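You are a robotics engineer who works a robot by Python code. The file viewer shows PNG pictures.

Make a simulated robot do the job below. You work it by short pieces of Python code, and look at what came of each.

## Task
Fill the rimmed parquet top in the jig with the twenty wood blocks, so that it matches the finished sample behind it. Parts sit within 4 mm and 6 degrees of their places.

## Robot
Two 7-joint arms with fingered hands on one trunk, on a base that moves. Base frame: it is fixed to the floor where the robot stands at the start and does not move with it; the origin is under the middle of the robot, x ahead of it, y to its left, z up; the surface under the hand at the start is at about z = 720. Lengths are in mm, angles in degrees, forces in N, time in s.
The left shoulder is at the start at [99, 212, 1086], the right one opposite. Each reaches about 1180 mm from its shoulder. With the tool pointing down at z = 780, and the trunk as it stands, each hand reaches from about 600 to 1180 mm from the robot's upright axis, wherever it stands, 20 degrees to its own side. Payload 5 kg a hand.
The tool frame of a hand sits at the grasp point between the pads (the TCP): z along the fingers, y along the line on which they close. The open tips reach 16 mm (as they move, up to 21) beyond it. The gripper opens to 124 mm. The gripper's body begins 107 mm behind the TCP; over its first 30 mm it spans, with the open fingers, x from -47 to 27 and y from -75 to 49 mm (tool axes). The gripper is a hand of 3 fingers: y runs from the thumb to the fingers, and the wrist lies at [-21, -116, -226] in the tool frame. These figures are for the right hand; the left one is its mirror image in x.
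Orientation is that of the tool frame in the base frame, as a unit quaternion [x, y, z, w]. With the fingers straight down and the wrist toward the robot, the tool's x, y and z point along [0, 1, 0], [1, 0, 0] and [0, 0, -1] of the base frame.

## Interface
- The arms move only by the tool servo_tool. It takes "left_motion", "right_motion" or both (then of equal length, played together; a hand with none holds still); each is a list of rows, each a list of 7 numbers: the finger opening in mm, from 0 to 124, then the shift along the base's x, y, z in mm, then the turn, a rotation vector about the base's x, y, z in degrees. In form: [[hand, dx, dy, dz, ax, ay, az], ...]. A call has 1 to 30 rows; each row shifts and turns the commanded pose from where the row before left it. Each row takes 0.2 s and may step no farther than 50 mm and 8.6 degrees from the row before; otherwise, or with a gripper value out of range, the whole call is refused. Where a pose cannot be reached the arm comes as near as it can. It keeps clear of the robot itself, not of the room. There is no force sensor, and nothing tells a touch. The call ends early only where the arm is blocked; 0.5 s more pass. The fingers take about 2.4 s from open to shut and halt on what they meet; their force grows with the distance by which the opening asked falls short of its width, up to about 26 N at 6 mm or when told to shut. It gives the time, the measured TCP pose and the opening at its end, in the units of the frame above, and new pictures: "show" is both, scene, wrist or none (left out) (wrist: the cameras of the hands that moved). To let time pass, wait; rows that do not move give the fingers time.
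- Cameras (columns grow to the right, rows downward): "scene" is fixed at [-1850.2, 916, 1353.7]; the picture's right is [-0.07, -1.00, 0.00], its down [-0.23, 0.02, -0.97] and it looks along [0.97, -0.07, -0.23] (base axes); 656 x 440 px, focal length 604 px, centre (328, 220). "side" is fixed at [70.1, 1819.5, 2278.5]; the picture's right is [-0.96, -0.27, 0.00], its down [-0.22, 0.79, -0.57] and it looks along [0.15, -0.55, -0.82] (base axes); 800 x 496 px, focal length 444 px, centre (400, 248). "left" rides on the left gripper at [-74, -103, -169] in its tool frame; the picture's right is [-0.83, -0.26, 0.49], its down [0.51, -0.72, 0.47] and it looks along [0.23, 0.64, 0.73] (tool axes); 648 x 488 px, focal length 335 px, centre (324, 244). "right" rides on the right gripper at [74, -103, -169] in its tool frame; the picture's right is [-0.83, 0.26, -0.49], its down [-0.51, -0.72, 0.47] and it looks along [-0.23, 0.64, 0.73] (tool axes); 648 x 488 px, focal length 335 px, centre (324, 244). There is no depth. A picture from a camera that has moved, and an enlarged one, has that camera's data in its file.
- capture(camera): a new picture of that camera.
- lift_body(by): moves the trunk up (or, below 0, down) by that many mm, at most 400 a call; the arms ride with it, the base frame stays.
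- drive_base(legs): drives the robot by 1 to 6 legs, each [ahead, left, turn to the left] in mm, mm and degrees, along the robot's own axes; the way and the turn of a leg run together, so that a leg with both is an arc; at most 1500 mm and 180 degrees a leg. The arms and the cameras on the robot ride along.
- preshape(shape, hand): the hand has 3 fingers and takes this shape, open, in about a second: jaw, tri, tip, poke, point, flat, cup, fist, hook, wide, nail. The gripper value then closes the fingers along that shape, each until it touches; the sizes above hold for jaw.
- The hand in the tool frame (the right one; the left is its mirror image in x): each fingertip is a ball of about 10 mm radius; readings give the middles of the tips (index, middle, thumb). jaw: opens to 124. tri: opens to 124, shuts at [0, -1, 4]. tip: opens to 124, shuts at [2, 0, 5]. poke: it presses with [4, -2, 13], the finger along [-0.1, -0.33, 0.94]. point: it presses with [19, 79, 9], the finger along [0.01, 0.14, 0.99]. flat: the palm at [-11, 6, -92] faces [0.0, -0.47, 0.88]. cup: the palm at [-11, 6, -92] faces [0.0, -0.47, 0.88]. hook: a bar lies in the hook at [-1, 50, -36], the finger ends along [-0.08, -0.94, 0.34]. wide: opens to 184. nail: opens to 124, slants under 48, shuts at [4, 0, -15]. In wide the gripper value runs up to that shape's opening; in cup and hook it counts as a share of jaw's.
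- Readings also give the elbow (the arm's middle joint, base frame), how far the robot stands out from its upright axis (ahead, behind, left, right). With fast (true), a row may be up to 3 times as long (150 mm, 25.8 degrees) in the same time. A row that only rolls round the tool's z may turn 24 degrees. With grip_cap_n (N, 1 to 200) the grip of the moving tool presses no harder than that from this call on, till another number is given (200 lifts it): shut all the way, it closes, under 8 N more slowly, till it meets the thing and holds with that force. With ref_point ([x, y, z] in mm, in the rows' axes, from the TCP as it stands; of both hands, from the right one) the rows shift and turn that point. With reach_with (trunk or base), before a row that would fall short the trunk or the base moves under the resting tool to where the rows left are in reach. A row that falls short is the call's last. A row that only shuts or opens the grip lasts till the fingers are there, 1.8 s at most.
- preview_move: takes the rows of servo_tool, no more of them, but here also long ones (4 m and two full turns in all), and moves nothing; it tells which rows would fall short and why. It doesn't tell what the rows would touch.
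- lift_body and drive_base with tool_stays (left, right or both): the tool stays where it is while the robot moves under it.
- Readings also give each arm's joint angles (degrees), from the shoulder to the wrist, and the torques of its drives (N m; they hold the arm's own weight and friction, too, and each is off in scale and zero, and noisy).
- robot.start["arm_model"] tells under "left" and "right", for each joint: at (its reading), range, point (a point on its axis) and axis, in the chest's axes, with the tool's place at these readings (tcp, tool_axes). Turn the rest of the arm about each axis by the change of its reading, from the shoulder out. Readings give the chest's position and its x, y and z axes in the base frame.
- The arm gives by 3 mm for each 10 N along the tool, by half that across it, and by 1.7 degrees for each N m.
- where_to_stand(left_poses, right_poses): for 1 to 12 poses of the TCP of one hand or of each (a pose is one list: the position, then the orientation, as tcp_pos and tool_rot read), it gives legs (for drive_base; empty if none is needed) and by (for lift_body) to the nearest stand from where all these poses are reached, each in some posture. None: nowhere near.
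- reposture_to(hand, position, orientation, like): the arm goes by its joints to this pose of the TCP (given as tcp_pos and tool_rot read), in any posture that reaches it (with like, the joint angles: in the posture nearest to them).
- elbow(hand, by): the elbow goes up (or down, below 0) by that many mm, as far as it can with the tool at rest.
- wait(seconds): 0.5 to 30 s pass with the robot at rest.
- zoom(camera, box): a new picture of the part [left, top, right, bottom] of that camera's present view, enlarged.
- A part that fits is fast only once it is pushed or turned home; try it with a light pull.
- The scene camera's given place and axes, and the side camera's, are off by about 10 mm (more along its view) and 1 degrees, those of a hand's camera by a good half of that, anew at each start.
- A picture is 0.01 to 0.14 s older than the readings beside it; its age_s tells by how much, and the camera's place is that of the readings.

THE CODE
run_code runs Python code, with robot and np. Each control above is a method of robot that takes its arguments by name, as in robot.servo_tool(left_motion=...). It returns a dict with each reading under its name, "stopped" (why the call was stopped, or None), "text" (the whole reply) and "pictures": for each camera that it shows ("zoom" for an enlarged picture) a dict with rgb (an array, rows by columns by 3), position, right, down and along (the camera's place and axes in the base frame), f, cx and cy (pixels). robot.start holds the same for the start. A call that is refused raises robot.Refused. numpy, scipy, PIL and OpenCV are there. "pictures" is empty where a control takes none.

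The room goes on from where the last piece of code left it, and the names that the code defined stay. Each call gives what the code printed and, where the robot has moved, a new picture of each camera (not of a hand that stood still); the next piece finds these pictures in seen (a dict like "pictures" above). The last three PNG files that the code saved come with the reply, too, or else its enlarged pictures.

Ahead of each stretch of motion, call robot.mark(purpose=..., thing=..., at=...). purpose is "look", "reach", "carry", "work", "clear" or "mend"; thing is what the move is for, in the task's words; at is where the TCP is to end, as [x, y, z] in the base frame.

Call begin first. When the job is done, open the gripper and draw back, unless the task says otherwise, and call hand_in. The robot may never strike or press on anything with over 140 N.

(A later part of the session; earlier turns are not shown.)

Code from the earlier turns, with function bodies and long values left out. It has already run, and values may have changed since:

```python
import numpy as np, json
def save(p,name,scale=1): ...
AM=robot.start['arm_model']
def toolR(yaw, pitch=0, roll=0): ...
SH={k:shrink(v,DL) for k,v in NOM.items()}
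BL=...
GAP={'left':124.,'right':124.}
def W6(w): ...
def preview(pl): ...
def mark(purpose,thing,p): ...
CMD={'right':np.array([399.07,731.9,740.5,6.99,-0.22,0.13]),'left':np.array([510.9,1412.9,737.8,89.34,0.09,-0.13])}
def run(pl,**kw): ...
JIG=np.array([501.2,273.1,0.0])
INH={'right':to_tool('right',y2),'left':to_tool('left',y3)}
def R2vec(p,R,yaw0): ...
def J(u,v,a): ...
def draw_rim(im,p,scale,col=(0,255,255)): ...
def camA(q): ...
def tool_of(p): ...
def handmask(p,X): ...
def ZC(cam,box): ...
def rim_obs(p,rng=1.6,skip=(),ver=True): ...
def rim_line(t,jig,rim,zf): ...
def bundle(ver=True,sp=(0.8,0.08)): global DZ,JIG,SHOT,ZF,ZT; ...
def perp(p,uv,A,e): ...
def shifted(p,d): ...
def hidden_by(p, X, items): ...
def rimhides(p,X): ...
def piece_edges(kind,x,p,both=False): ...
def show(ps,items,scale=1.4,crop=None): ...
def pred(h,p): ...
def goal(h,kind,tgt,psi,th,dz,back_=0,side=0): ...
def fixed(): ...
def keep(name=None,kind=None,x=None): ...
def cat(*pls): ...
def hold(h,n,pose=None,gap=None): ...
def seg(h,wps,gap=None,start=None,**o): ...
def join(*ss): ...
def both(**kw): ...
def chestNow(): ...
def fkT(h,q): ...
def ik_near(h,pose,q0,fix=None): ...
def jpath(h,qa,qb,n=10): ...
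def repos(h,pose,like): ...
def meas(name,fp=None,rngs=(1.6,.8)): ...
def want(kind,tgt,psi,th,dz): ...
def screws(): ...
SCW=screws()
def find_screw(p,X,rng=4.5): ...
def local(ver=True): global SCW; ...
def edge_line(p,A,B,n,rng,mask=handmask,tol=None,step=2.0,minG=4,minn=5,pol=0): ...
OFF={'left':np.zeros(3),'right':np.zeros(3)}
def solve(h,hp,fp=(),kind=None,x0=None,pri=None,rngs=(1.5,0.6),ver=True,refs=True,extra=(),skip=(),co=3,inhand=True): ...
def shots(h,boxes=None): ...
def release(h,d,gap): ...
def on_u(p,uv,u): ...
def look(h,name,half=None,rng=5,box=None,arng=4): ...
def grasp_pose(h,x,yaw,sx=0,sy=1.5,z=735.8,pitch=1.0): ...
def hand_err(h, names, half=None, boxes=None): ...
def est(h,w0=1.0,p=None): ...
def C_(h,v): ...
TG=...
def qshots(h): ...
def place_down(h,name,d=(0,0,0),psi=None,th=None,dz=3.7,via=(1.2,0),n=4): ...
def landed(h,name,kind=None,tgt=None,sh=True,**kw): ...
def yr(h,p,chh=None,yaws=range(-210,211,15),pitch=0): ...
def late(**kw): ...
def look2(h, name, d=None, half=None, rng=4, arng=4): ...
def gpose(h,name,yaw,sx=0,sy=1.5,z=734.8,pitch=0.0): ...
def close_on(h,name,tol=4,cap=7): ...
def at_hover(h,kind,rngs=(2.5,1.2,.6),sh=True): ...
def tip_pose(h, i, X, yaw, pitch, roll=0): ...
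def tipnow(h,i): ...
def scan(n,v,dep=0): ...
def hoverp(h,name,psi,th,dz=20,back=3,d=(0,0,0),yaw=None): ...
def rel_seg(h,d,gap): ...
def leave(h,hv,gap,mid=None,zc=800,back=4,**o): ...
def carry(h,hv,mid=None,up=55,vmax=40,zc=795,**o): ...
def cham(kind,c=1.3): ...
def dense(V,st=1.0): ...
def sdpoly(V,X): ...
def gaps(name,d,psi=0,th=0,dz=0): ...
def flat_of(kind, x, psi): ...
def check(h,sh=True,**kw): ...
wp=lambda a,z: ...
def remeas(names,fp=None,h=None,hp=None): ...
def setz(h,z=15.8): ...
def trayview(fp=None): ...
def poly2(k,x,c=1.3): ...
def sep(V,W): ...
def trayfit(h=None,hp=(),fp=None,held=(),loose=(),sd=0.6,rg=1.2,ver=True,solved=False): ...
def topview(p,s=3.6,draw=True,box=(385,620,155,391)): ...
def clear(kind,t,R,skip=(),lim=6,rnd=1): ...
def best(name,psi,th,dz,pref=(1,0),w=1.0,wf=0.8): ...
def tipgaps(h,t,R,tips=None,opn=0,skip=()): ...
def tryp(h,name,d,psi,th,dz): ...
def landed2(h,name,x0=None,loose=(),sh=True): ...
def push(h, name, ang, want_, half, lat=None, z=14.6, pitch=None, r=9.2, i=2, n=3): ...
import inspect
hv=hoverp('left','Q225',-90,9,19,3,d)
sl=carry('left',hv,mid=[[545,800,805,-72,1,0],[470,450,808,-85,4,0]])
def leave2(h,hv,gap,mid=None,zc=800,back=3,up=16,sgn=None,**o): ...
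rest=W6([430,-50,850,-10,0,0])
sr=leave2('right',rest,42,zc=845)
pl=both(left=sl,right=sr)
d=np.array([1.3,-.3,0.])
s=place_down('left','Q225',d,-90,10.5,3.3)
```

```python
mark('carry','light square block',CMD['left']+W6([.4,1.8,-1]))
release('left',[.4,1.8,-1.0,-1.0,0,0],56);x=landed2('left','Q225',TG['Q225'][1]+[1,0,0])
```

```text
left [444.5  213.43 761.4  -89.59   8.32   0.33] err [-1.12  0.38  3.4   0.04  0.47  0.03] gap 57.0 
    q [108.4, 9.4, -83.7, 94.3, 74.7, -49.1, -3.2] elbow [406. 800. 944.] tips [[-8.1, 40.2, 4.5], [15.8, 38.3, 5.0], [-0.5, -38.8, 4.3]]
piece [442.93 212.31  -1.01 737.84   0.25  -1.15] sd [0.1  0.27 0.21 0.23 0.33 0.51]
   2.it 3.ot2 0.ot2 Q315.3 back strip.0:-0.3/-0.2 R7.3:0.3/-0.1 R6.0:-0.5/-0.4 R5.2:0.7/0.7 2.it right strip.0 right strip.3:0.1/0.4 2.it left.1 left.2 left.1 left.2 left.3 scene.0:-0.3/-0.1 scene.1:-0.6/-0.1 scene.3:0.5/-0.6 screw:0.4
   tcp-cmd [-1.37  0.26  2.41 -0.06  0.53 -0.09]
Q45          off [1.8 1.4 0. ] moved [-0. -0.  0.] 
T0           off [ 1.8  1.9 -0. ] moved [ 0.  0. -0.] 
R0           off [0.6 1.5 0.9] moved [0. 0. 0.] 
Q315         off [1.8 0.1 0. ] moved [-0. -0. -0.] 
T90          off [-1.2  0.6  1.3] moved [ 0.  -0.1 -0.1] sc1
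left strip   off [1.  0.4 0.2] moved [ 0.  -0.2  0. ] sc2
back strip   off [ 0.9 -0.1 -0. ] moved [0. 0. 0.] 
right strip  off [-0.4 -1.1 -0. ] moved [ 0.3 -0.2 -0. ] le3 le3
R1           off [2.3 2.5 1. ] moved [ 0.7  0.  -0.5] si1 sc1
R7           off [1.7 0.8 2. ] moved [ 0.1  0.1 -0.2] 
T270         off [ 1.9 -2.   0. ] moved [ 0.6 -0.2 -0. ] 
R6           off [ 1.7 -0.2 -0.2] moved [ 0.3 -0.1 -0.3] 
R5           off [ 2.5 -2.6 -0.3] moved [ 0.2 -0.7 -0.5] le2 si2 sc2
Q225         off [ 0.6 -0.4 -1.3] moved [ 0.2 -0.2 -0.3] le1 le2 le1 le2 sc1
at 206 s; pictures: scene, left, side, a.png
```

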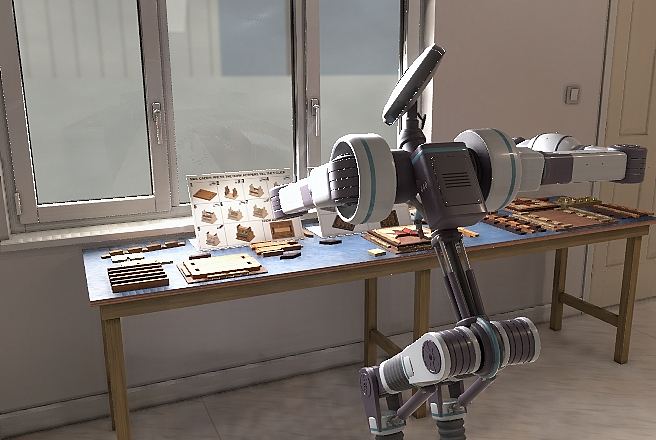

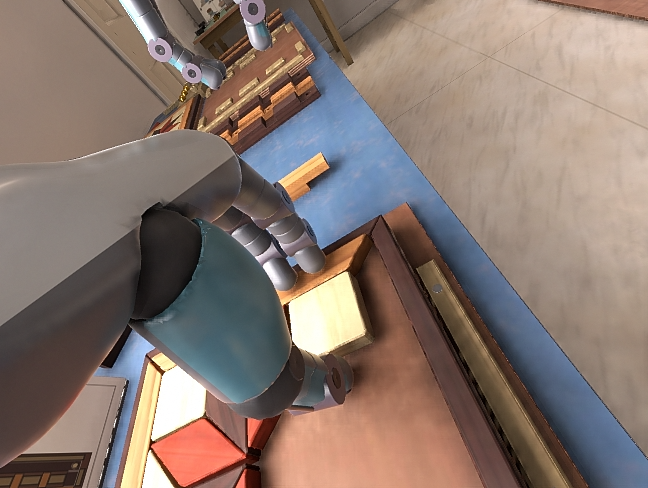

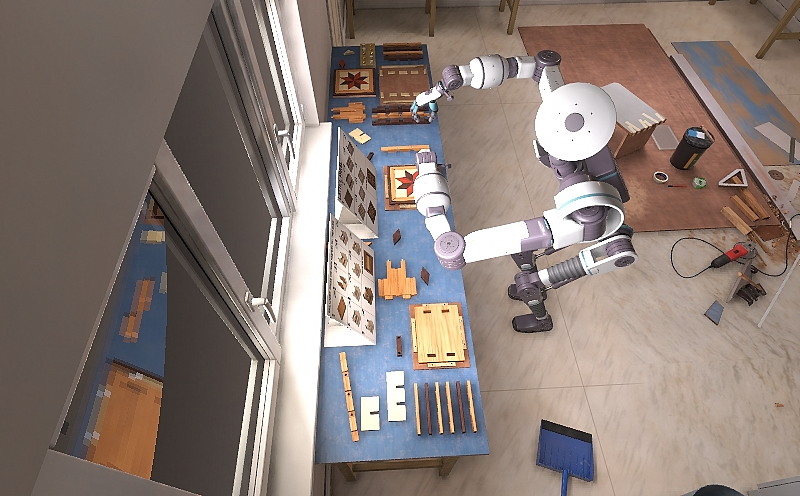

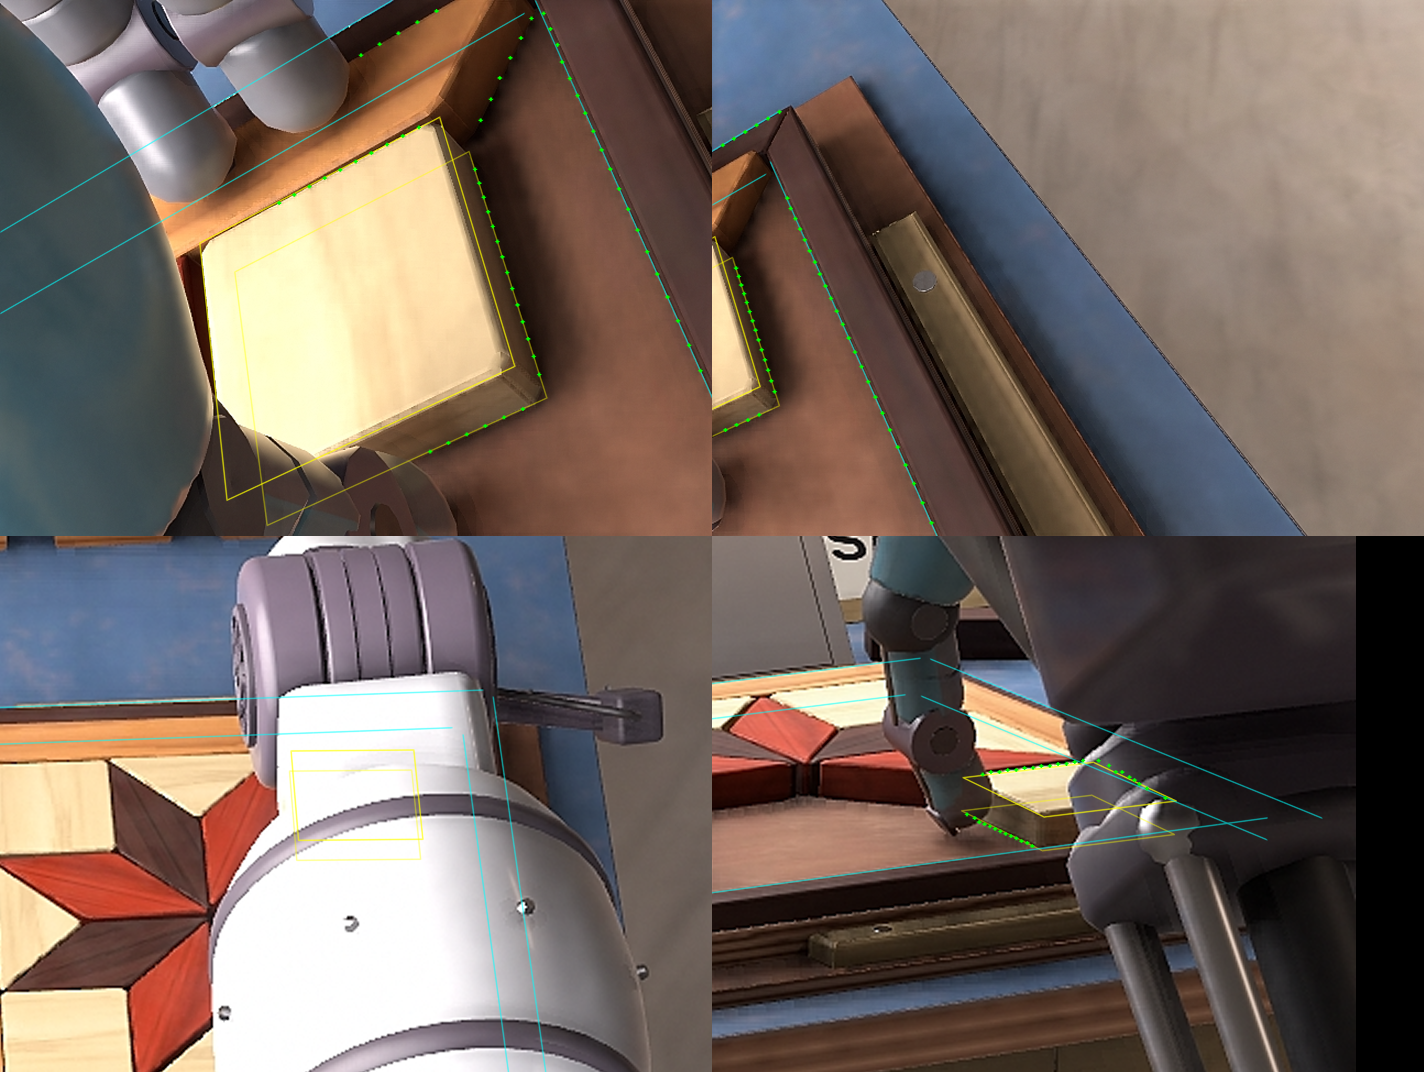

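```python
OFF['left']=np.array([-.6,.6,.8])
g=gpose('left','D1',6.4,4.3);hv=g+W6([0,0,32])
s=leave2('left',hv,42,mid=[[510,400,812,-45,3,0]],zc=800);pl={'left':s};preview(pl);print(s[0].round(0))
mark('reach','dark rhombus block',g);run(pl);print(est('left'));x=look('left','D1');save(look.im,'a.png')
```

```text
16 rows: every row is in reach
left fingertips at the last pose, as now bent (base frame): [[421.0, 742.0, 762.0], [410.0, 763.0, 762.0], [347.0, 716.0, 763.0]]
[[446. 213. 758. -90.   8.   0.]
 [446. 216. 774. -90.   8.   0.]
 [449. 224. 787. -88.   8.   0.]
 [456. 246. 799. -82.   7.   0.]
 [467. 277. 806. -75.   6.   0.]
 [478. 308. 809. -67.   5.   0.]
 [489. 339. 810. -60.   5.   0.]
 [500. 368. 810. -52.   4.   0.]
 [511. 395. 810. -45.   3.   0.]
 [522. 421. 809. -37.   3.   0.]
 [534. 445. 808. -30.   2.   0.]
 [546. 468. 806. -22.   2.   0.]
 [558. 491. 803. -14.   1.   0.]
 [570. 515. 798.  -7.   1.   0.]
 [584. 542. 788.   1.   0.   0.]
 [594. 561. 775.   5.   0.   0.]
 [599. 570. 766.   6.   0.   0.]]
left [599.57 570.48 765.3    6.31   0.12  -0.19] err [ 0.87  0.7  -0.7  -0.09  0.12 -0.19] gap 42.8 
    q [106.8, 34.7, -78.5, 111.6, 38.4, -91.4, 82.3] elbow [ 361. 1005.  954.] tips [[-8.0, 30.2, 4.6], [15.9, 31.3, 4.2], [-1.3, -31.5, 3.9]]
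[-0.35  0.82 -0.46]
R [596.03 566.09  74.24 719.64   0.     0.  ] [(1, 20, 20, -0.04), (2, 20, 20, 0.01), (3, 12, 12, -0.04)]
   moved [-1.06  0.15  0.35]
at 210 s; pictures: scene, left, side, a.png
```

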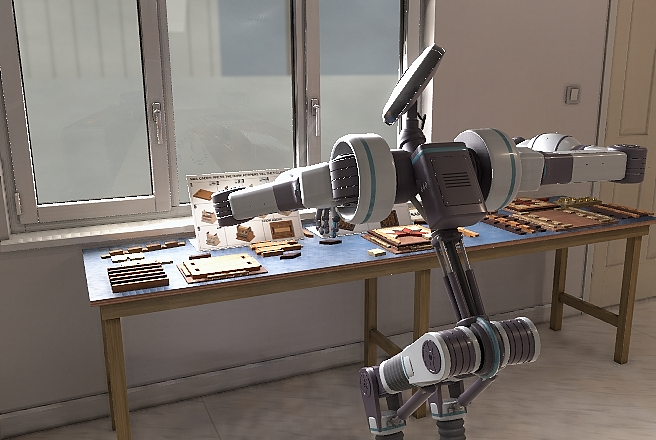

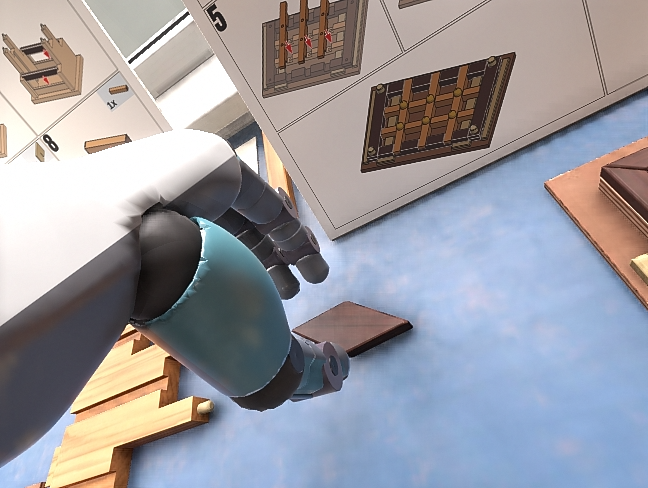

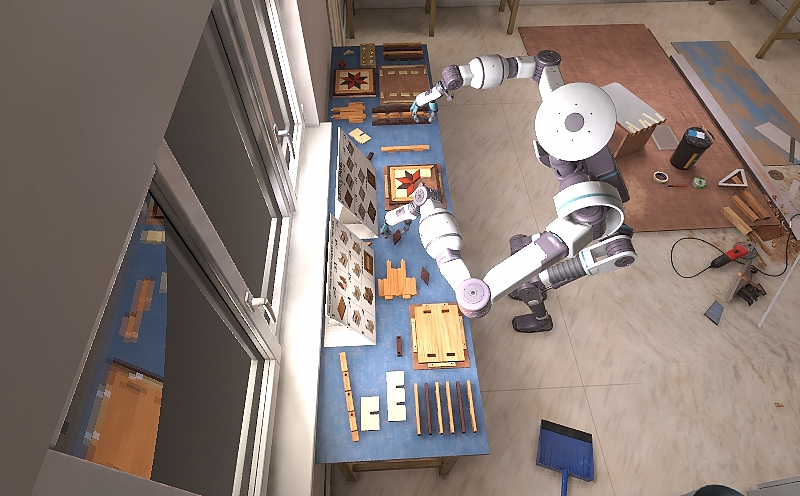

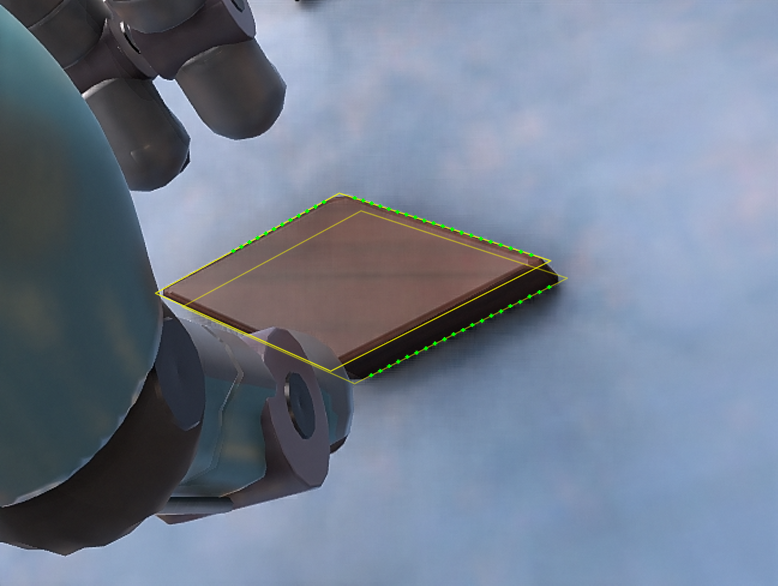

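```python
pS1=ZC('left',[180,60,380,260]);save(pS1,'b.png')
g=gpose('left','D1',BL['D1'][1][2]-67.5,4.3)
mark('reach','dark rhombus block',g);run({'left':seg('left',[g],n=4)});print(est('left'))
pS2=ZC('left',[180,60,380,260]);save(pS2,'c.png')
close_on('left','D1');save(look.im,'a.png')
```

```text
left [598.18 569.79 737.3    6.88   0.16  -0.04] err [ 0.81  0.08  2.04  0.14  0.16 -0.04] gap 42.5 
    q [104.5, 34.4, -79.3, 110.5, 35.7, -90.1, 83.1] elbow [ 354. 1002.  937.] tips [[-8.0, 30.2, 4.6], [15.9, 31.3, 4.2], [-1.3, -31.5, 3.9]]
[0.42 0.19 0.49]
R [596.65 566.01  73.93 719.64   0.     0.  ] [(1, 16, 16, 0.0), (2, 19, 19, 0.0), (3, 3, 4, -0.01)]
   moved [ 0.61 -0.08 -0.31]
left [597.86 569.8  737.3    6.73   0.12  -0.19] err [ 0.49  0.09  2.04 -0.01  0.12 -0.19] gap 30.8 
    q [104.4, 34.4, -79.3, 110.6, 35.7, -90.0, 83.1] elbow [ 352. 1000.  936.] tips [[-7.8, 23.6, 5.2], [15.1, 25.2, 5.5], [-0.2, -26.5, 3.8]]
R [596.6  566.04  73.31 719.64   0.     0.  ] [(1, 15, 15, 0.0), (2, 19, 19, 0.0)]
   moved [-0.05  0.02 -0.61]
   in hand [-3.7  -1.64 16.11]
at 212 s; pictures: scene, left, side, b.png, c.png, a.png
```

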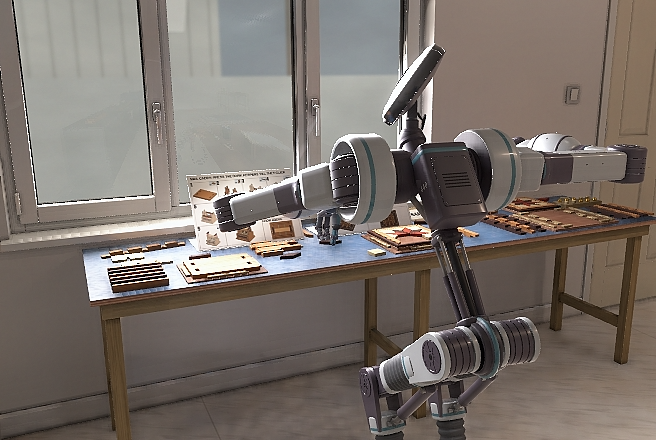

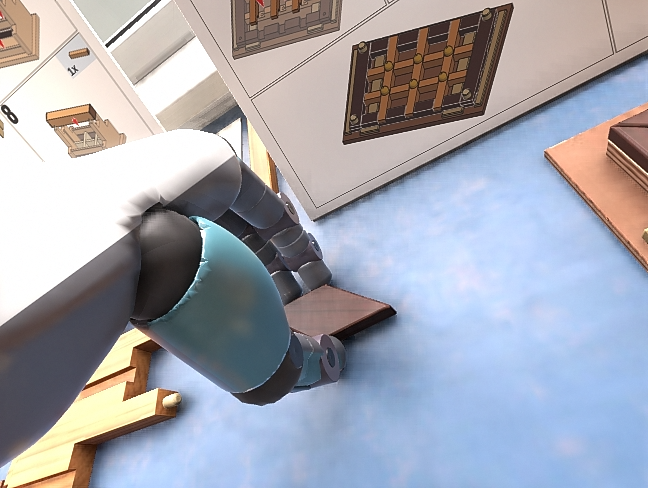

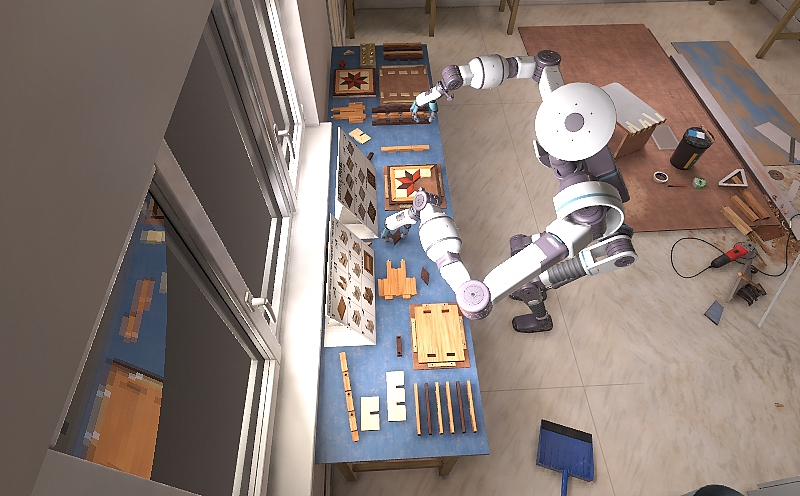

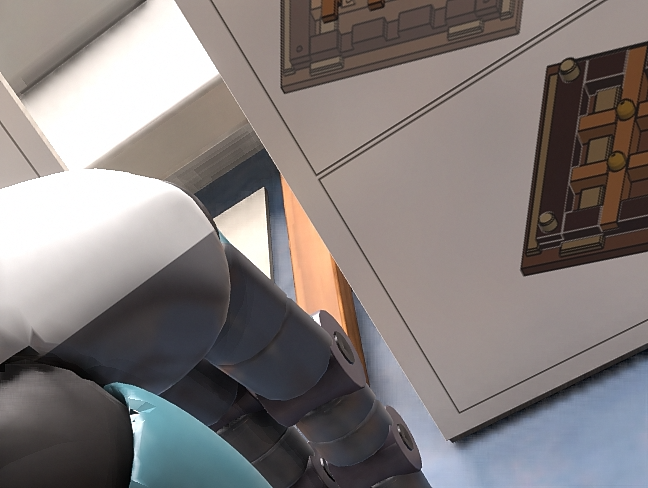

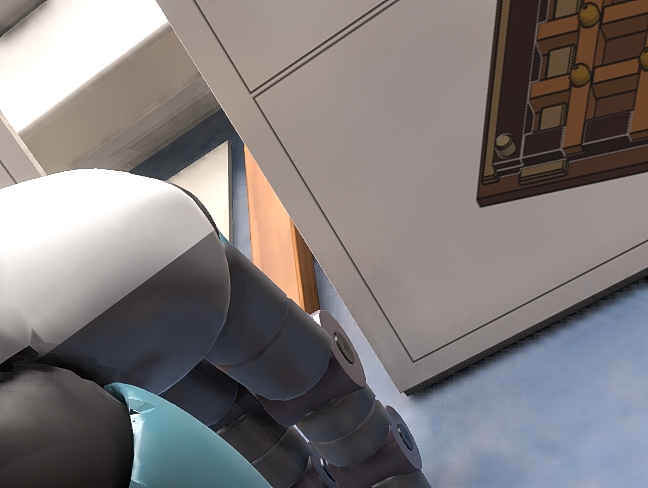

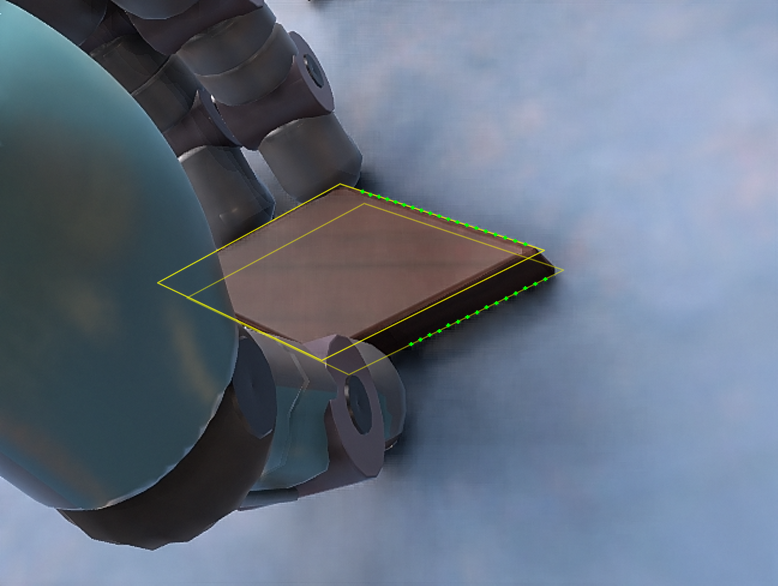

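```python
d=best('R4',-45,11,5,pref=(1.5,-.7));tryp('left','R4',d,-45,11,5)
hv=hoverp('left','R4',-45,11,19,3,d)
s=carry('left',hv,vmax=35);pl={'left':s};preview(pl);print(s[0].round(0))
mark('carry','dark rhombus block',hv);run(pl);x=at_hover('left','R')
```

```text
R4 d [ 1.5  0.1 -0.3] tilted {'R0': 4.8, 'R7': 4.4, 'R6': 3.6, 'R5': 4.6, 'Q225': 1.0} flat {'R0': 4.1, 'R7': 3.2, 'R6': 2.5, 'R5': 3.3, 'Q225': 1.0}
[ 1.53  0.1  -0.27] 11 5 tilt {'R0': 4.8, 'R7': 4.4, 'R6': 3.6, 'R5': 4.6, 'Q225': 1.0} flat {'R0': 4.1, 'R7': 3.2, 'R6': 2.5, 'R5': 3.3, 'Q225': 1.0} 
      tips {'index': (2.5, 'floor'), 'middle': (2.2, 'floor'), 'thumb': (1.7, 'R5')} 
      open {'index': (1.5, 'floor'), 'middle': (1.2, 'floor'), 'thumb': (2.7, 'R5')}
34 rows: every row is in reach
left fingertips at the last pose, as now bent (base frame): [[328.0, 448.0, 779.0], [324.0, 425.0, 779.0], [377.0, 437.0, 789.0]]
[[ 597.  570.  735.    7.    0.    0.]
 [ 597.  570.  742.    7.    0.    0.]
 [ 597.  570.  747.    7.    0.    0.]
 [ 596.  567.  756.    4.   -0.    0.]
 [ 593.  560.  766.   -1.   -0.    0.]
 [ 588.  550.  773.   -9.   -1.    0.]
 [ 584.  541.  778.  -17.   -1.    0.]
 [ 579.  531.  781.  -24.   -2.    0.]
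 [ 575.  521.  784.  -32.   -2.    0.]
 [ 571.  512.  786.  -40.   -2.    0.]
 [ 566.  502.  787.  -47.   -3.    0.]
 [ 562.  493.  789.  -55.   -3.    0.]
 [ 557.  483.  790.  -63.   -4.    0.]
 [ 553.  474.  791.  -71.   -4.    0.]
 [ 549.  464.  791.  -78.   -4.    0.]
 [ 544.  455.  792.  -86.   -5.    0.]
 [ 540.  445.  792.  -94.   -5.    0.]
 [ 535.  436.  793. -101.   -6.    0.]
 [ 531.  427.  793. -109.   -6.    0.]
 [ 527.  417.  793. -117.   -6.    0.]
 [ 522.  407.  793. -125.   -7.    0.]
 [ 518.  398.  793. -132.   -7.    0.]
 [ 513.  388.  793. -140.   -8.    0.]
 [ 508.  378.  793. -148.   -8.    0.]
 [ 504.  368.  792. -156.   -8.    0.]
 [ 499.  357.  792. -163.   -9.    0.]
 [ 494.  347.  791. -171.   -9.    0.]
 [ 489.  336.  791. -179.   -9.    0.]
 [ 484.  325.  790. -186.  -10.    0.]
 [ 479.  314.  788. -194.  -10.    0.]
 [ 473.  302.  787. -202.  -10.    0.]
 [ 467.  289.  784. -210.  -11.    0.]
 [ 461.  274.  780. -217.  -11.    0.]
 [ 456.  264.  777. -222.  -11.    0.]
 [ 453.  258.  775. -224.  -11.    0.]]
left [ 452.75  260.81  776.2  -224.09  -10.8     0.33] err [-0.29  2.63  1.42  0.16  0.2   0.18] gap 29.6 
    q [122.3, -11.3, -93.8, 67.7, 104.7, -105.9, -139.4] elbow [ 400.  630. 1054.] tips [[-9.4, 22.9, 4.9], [15.0, 24.4, 3.9], [0.2, -26.3, 4.0]]
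piece [ 457.19  261.82 -158.08  759.71    9.2     2.99] sd [0.16 0.12 0.17 0.13 0.85 0.23]
   Q45.0 Q45.1 T0.0:0.2/0.2 T90.1:0.3/0.2 left strip.0:-0.1/-0.2 left strip.2:0.4/0.4 R1.0 R1.1 R7.1 R5.2 2.ot 3.ot right strip.0:0.5/0.6 right strip.3:-0.1/-0.5 R5.3 R5.2:0.2/0.2 T0.0:0.2/0.2 back strip.0 R7.1 R7.3:-0.3/-0.1 R6.3 left.1 left.2 left.1 left.2 side.1 side.2 scene.0 scene.2:0.2/-0.3 scene.3:0.3/0.0
   tcp-cmd [-0.55  3.1   0.19 -0.    0.1   0.11]
   in hand [-3.54 -2.05 15.74]
at 220 s; pictures: scene, left, side, a.png
```

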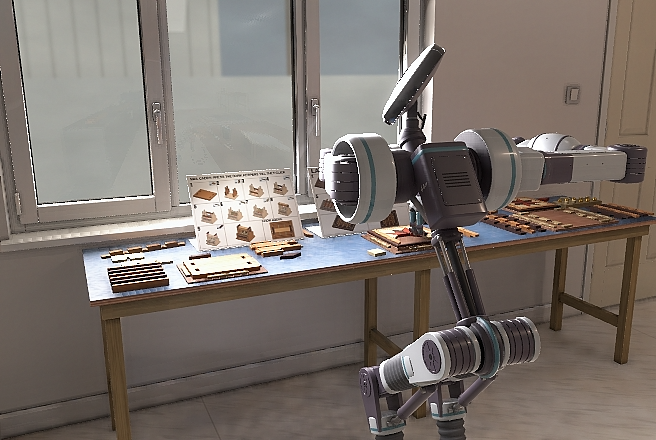

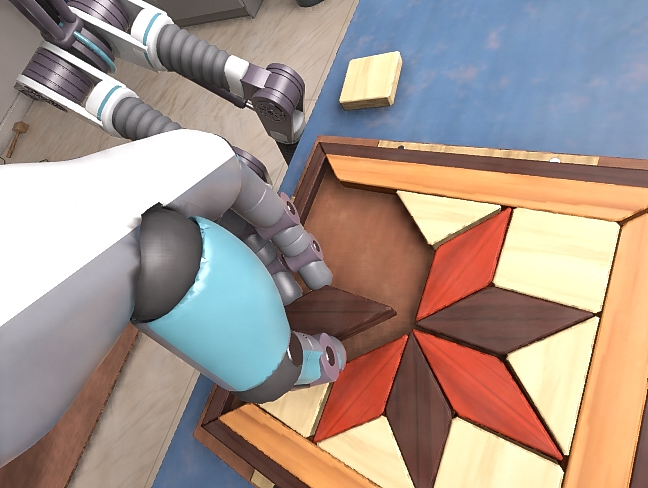

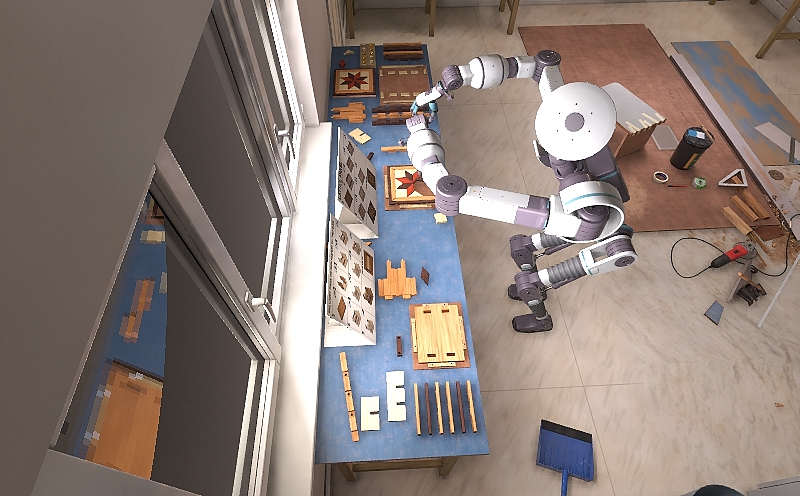

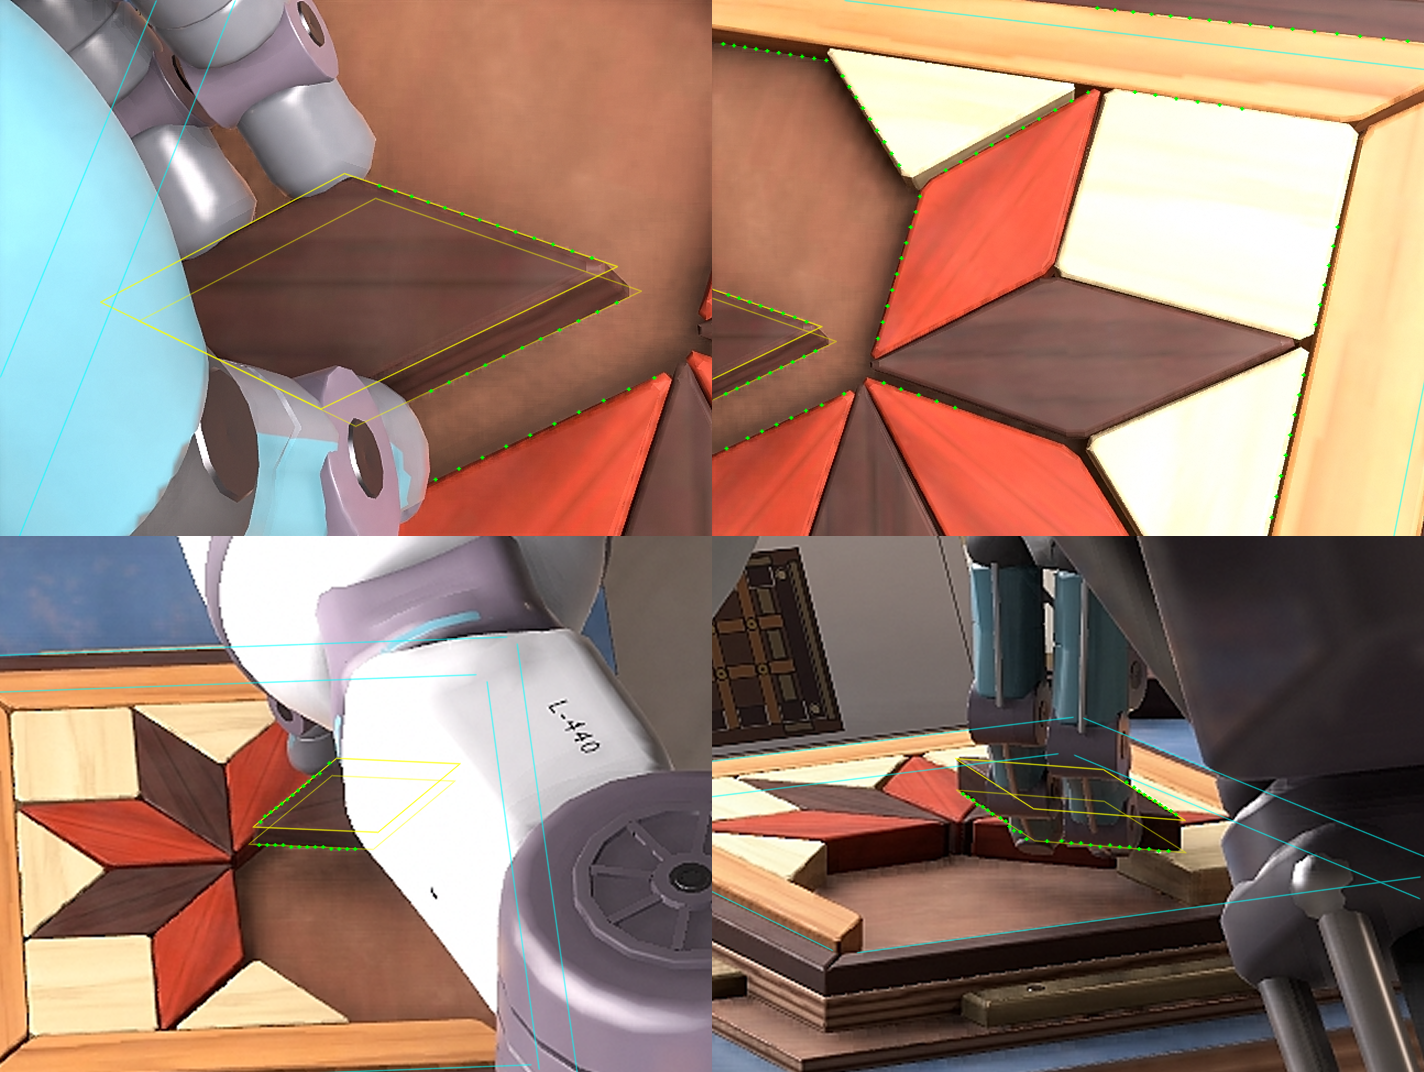

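```python
print(AM['left']['range'] if 'range' in AM['left'] else AM['left'])
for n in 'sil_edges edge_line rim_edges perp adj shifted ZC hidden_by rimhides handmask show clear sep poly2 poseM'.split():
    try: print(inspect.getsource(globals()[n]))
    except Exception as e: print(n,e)
print(SH); print(SCW); print(JIG)
B=[[290,110,470,246],[460,130,648,272],[330,230,490,350],[470,230,648,364],[180,360,350,488],[310,340,490,476],[470,354,648,488]]
HP=[ZC('left',b) for b in B]
save(np.vstack([np.hstack([HP[0]['rgb'],HP[1]['rgb']]),np.hstack([HP[2]['rgb'],HP[3]['rgb']]),np.hstack([HP[5]['rgb'],HP[6]['rgb']])]) if len({p['rgb'].shape for p in HP})==1 else HP[2]['rgb'],'a.png');print([p['rgb'].shape for p in HP])
```

```text
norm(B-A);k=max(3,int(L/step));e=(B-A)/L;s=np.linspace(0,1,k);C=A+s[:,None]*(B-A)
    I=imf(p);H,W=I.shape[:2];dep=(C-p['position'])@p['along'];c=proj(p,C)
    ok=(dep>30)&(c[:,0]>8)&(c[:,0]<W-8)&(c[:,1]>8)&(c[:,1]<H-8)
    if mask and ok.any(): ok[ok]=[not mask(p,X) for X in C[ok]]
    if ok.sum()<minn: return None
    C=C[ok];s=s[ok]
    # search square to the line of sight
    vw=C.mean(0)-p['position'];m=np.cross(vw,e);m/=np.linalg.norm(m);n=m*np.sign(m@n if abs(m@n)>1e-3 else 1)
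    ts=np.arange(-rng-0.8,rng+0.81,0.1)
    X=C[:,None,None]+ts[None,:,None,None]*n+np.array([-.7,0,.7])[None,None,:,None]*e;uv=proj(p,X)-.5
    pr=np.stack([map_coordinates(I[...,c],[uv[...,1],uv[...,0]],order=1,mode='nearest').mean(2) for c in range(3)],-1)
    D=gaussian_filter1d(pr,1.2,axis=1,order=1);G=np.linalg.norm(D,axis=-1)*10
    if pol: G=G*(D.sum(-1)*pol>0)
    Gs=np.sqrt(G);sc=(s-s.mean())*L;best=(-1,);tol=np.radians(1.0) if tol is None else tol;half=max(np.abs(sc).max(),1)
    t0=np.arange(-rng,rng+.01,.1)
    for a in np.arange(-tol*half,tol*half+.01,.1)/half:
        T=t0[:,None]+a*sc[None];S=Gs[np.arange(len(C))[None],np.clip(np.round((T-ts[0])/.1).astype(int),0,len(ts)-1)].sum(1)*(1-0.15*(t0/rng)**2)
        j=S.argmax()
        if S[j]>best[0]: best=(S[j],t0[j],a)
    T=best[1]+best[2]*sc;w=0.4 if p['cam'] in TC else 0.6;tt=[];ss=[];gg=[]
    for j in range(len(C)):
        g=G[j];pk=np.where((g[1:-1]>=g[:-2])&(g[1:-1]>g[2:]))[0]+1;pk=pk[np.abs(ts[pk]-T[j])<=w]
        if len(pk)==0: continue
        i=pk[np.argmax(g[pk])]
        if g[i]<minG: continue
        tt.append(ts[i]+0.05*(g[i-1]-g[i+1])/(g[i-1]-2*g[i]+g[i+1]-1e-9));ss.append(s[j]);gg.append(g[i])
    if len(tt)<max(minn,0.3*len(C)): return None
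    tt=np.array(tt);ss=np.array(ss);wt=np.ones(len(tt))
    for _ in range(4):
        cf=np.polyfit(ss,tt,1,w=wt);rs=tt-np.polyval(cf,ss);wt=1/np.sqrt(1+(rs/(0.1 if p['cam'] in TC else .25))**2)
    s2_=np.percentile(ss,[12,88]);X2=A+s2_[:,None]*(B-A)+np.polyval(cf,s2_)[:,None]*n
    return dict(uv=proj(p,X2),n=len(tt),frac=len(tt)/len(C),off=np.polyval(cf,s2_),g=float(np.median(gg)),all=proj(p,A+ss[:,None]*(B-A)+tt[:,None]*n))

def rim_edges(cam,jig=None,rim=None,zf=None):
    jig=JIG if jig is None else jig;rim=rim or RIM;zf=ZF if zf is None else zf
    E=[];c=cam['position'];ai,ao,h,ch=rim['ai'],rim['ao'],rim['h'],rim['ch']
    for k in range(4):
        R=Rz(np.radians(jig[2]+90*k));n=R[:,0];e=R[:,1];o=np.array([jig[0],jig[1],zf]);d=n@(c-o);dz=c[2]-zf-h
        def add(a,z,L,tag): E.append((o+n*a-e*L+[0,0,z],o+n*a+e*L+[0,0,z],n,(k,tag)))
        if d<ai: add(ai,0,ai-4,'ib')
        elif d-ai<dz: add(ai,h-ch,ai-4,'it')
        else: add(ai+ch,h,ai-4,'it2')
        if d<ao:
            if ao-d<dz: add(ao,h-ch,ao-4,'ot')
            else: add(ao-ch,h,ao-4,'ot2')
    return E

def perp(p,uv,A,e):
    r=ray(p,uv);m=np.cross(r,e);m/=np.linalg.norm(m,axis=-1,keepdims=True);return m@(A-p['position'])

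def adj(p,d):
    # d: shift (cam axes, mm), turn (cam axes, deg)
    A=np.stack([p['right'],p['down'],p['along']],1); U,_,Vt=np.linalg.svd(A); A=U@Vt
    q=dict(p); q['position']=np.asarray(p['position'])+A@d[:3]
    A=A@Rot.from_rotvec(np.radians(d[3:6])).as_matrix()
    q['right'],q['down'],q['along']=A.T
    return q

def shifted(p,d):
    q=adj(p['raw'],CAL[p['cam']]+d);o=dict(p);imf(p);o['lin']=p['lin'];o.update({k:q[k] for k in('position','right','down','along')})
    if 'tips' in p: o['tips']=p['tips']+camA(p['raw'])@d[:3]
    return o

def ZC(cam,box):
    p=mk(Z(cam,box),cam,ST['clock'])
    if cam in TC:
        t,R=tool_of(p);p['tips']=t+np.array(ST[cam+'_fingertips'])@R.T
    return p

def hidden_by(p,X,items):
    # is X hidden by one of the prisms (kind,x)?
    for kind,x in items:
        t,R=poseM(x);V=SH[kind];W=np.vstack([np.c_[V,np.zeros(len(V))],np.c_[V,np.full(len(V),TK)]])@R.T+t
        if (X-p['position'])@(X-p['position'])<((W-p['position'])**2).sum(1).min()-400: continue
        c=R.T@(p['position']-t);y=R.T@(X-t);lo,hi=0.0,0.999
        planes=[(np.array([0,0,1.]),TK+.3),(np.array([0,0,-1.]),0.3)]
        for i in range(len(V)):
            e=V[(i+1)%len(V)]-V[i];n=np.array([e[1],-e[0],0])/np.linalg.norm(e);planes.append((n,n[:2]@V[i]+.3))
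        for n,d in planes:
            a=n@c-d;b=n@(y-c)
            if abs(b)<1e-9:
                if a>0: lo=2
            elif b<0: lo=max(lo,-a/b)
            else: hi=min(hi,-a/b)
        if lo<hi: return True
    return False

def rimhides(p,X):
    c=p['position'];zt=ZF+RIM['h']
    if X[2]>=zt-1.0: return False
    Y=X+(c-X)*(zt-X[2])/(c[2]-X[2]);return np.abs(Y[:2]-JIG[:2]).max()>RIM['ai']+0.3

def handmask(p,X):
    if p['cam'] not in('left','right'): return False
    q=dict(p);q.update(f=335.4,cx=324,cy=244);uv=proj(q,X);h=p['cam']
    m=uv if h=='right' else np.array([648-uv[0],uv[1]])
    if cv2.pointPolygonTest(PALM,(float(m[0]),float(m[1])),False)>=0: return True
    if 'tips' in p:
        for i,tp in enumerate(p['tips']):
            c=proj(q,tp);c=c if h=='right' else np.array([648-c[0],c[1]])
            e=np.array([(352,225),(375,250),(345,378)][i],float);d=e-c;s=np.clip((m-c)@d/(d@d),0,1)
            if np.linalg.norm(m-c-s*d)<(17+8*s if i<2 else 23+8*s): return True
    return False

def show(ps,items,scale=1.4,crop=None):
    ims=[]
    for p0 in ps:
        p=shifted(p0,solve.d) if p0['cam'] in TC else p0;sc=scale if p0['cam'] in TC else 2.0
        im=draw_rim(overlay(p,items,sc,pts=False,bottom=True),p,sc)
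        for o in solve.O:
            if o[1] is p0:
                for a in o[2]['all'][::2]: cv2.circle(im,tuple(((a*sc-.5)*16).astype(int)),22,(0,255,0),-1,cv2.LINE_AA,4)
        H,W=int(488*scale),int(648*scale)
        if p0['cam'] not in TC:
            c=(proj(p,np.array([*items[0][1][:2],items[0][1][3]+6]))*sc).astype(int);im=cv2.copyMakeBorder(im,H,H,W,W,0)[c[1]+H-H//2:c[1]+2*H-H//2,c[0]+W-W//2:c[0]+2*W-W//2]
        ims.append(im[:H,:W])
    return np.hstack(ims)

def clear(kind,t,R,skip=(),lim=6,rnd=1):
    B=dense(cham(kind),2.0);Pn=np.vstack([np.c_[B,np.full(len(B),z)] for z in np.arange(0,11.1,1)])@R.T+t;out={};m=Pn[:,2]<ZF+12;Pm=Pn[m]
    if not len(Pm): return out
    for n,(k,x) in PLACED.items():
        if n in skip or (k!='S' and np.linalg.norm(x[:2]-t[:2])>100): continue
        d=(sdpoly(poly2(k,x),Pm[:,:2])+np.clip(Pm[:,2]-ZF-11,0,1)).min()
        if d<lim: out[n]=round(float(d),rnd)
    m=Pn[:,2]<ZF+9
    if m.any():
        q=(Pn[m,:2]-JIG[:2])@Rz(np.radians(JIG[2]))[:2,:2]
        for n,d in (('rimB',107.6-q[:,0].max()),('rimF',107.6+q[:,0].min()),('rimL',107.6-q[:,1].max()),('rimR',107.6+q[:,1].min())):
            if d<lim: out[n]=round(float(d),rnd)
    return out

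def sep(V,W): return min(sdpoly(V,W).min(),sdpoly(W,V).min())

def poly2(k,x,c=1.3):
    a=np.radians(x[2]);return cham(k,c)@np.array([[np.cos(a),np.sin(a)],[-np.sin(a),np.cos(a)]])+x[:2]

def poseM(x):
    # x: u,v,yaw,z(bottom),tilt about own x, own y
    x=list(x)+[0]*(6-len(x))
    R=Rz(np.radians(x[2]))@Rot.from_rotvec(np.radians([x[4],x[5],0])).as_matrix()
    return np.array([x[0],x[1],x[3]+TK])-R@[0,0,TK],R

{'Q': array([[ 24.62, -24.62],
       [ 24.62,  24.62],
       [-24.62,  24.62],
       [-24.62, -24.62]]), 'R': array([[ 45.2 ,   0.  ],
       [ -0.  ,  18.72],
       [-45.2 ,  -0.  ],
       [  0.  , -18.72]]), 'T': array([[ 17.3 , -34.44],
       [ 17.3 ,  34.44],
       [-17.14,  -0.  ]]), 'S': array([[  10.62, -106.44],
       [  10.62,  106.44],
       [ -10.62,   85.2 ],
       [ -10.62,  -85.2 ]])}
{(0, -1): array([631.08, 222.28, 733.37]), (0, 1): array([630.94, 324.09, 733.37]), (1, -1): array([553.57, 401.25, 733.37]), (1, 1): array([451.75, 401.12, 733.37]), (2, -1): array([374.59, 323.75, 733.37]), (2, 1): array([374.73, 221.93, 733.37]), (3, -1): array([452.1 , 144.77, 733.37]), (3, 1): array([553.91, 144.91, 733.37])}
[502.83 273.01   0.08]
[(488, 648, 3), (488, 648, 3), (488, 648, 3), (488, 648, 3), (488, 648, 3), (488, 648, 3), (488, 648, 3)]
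at 220 s; pictures: a.png
```

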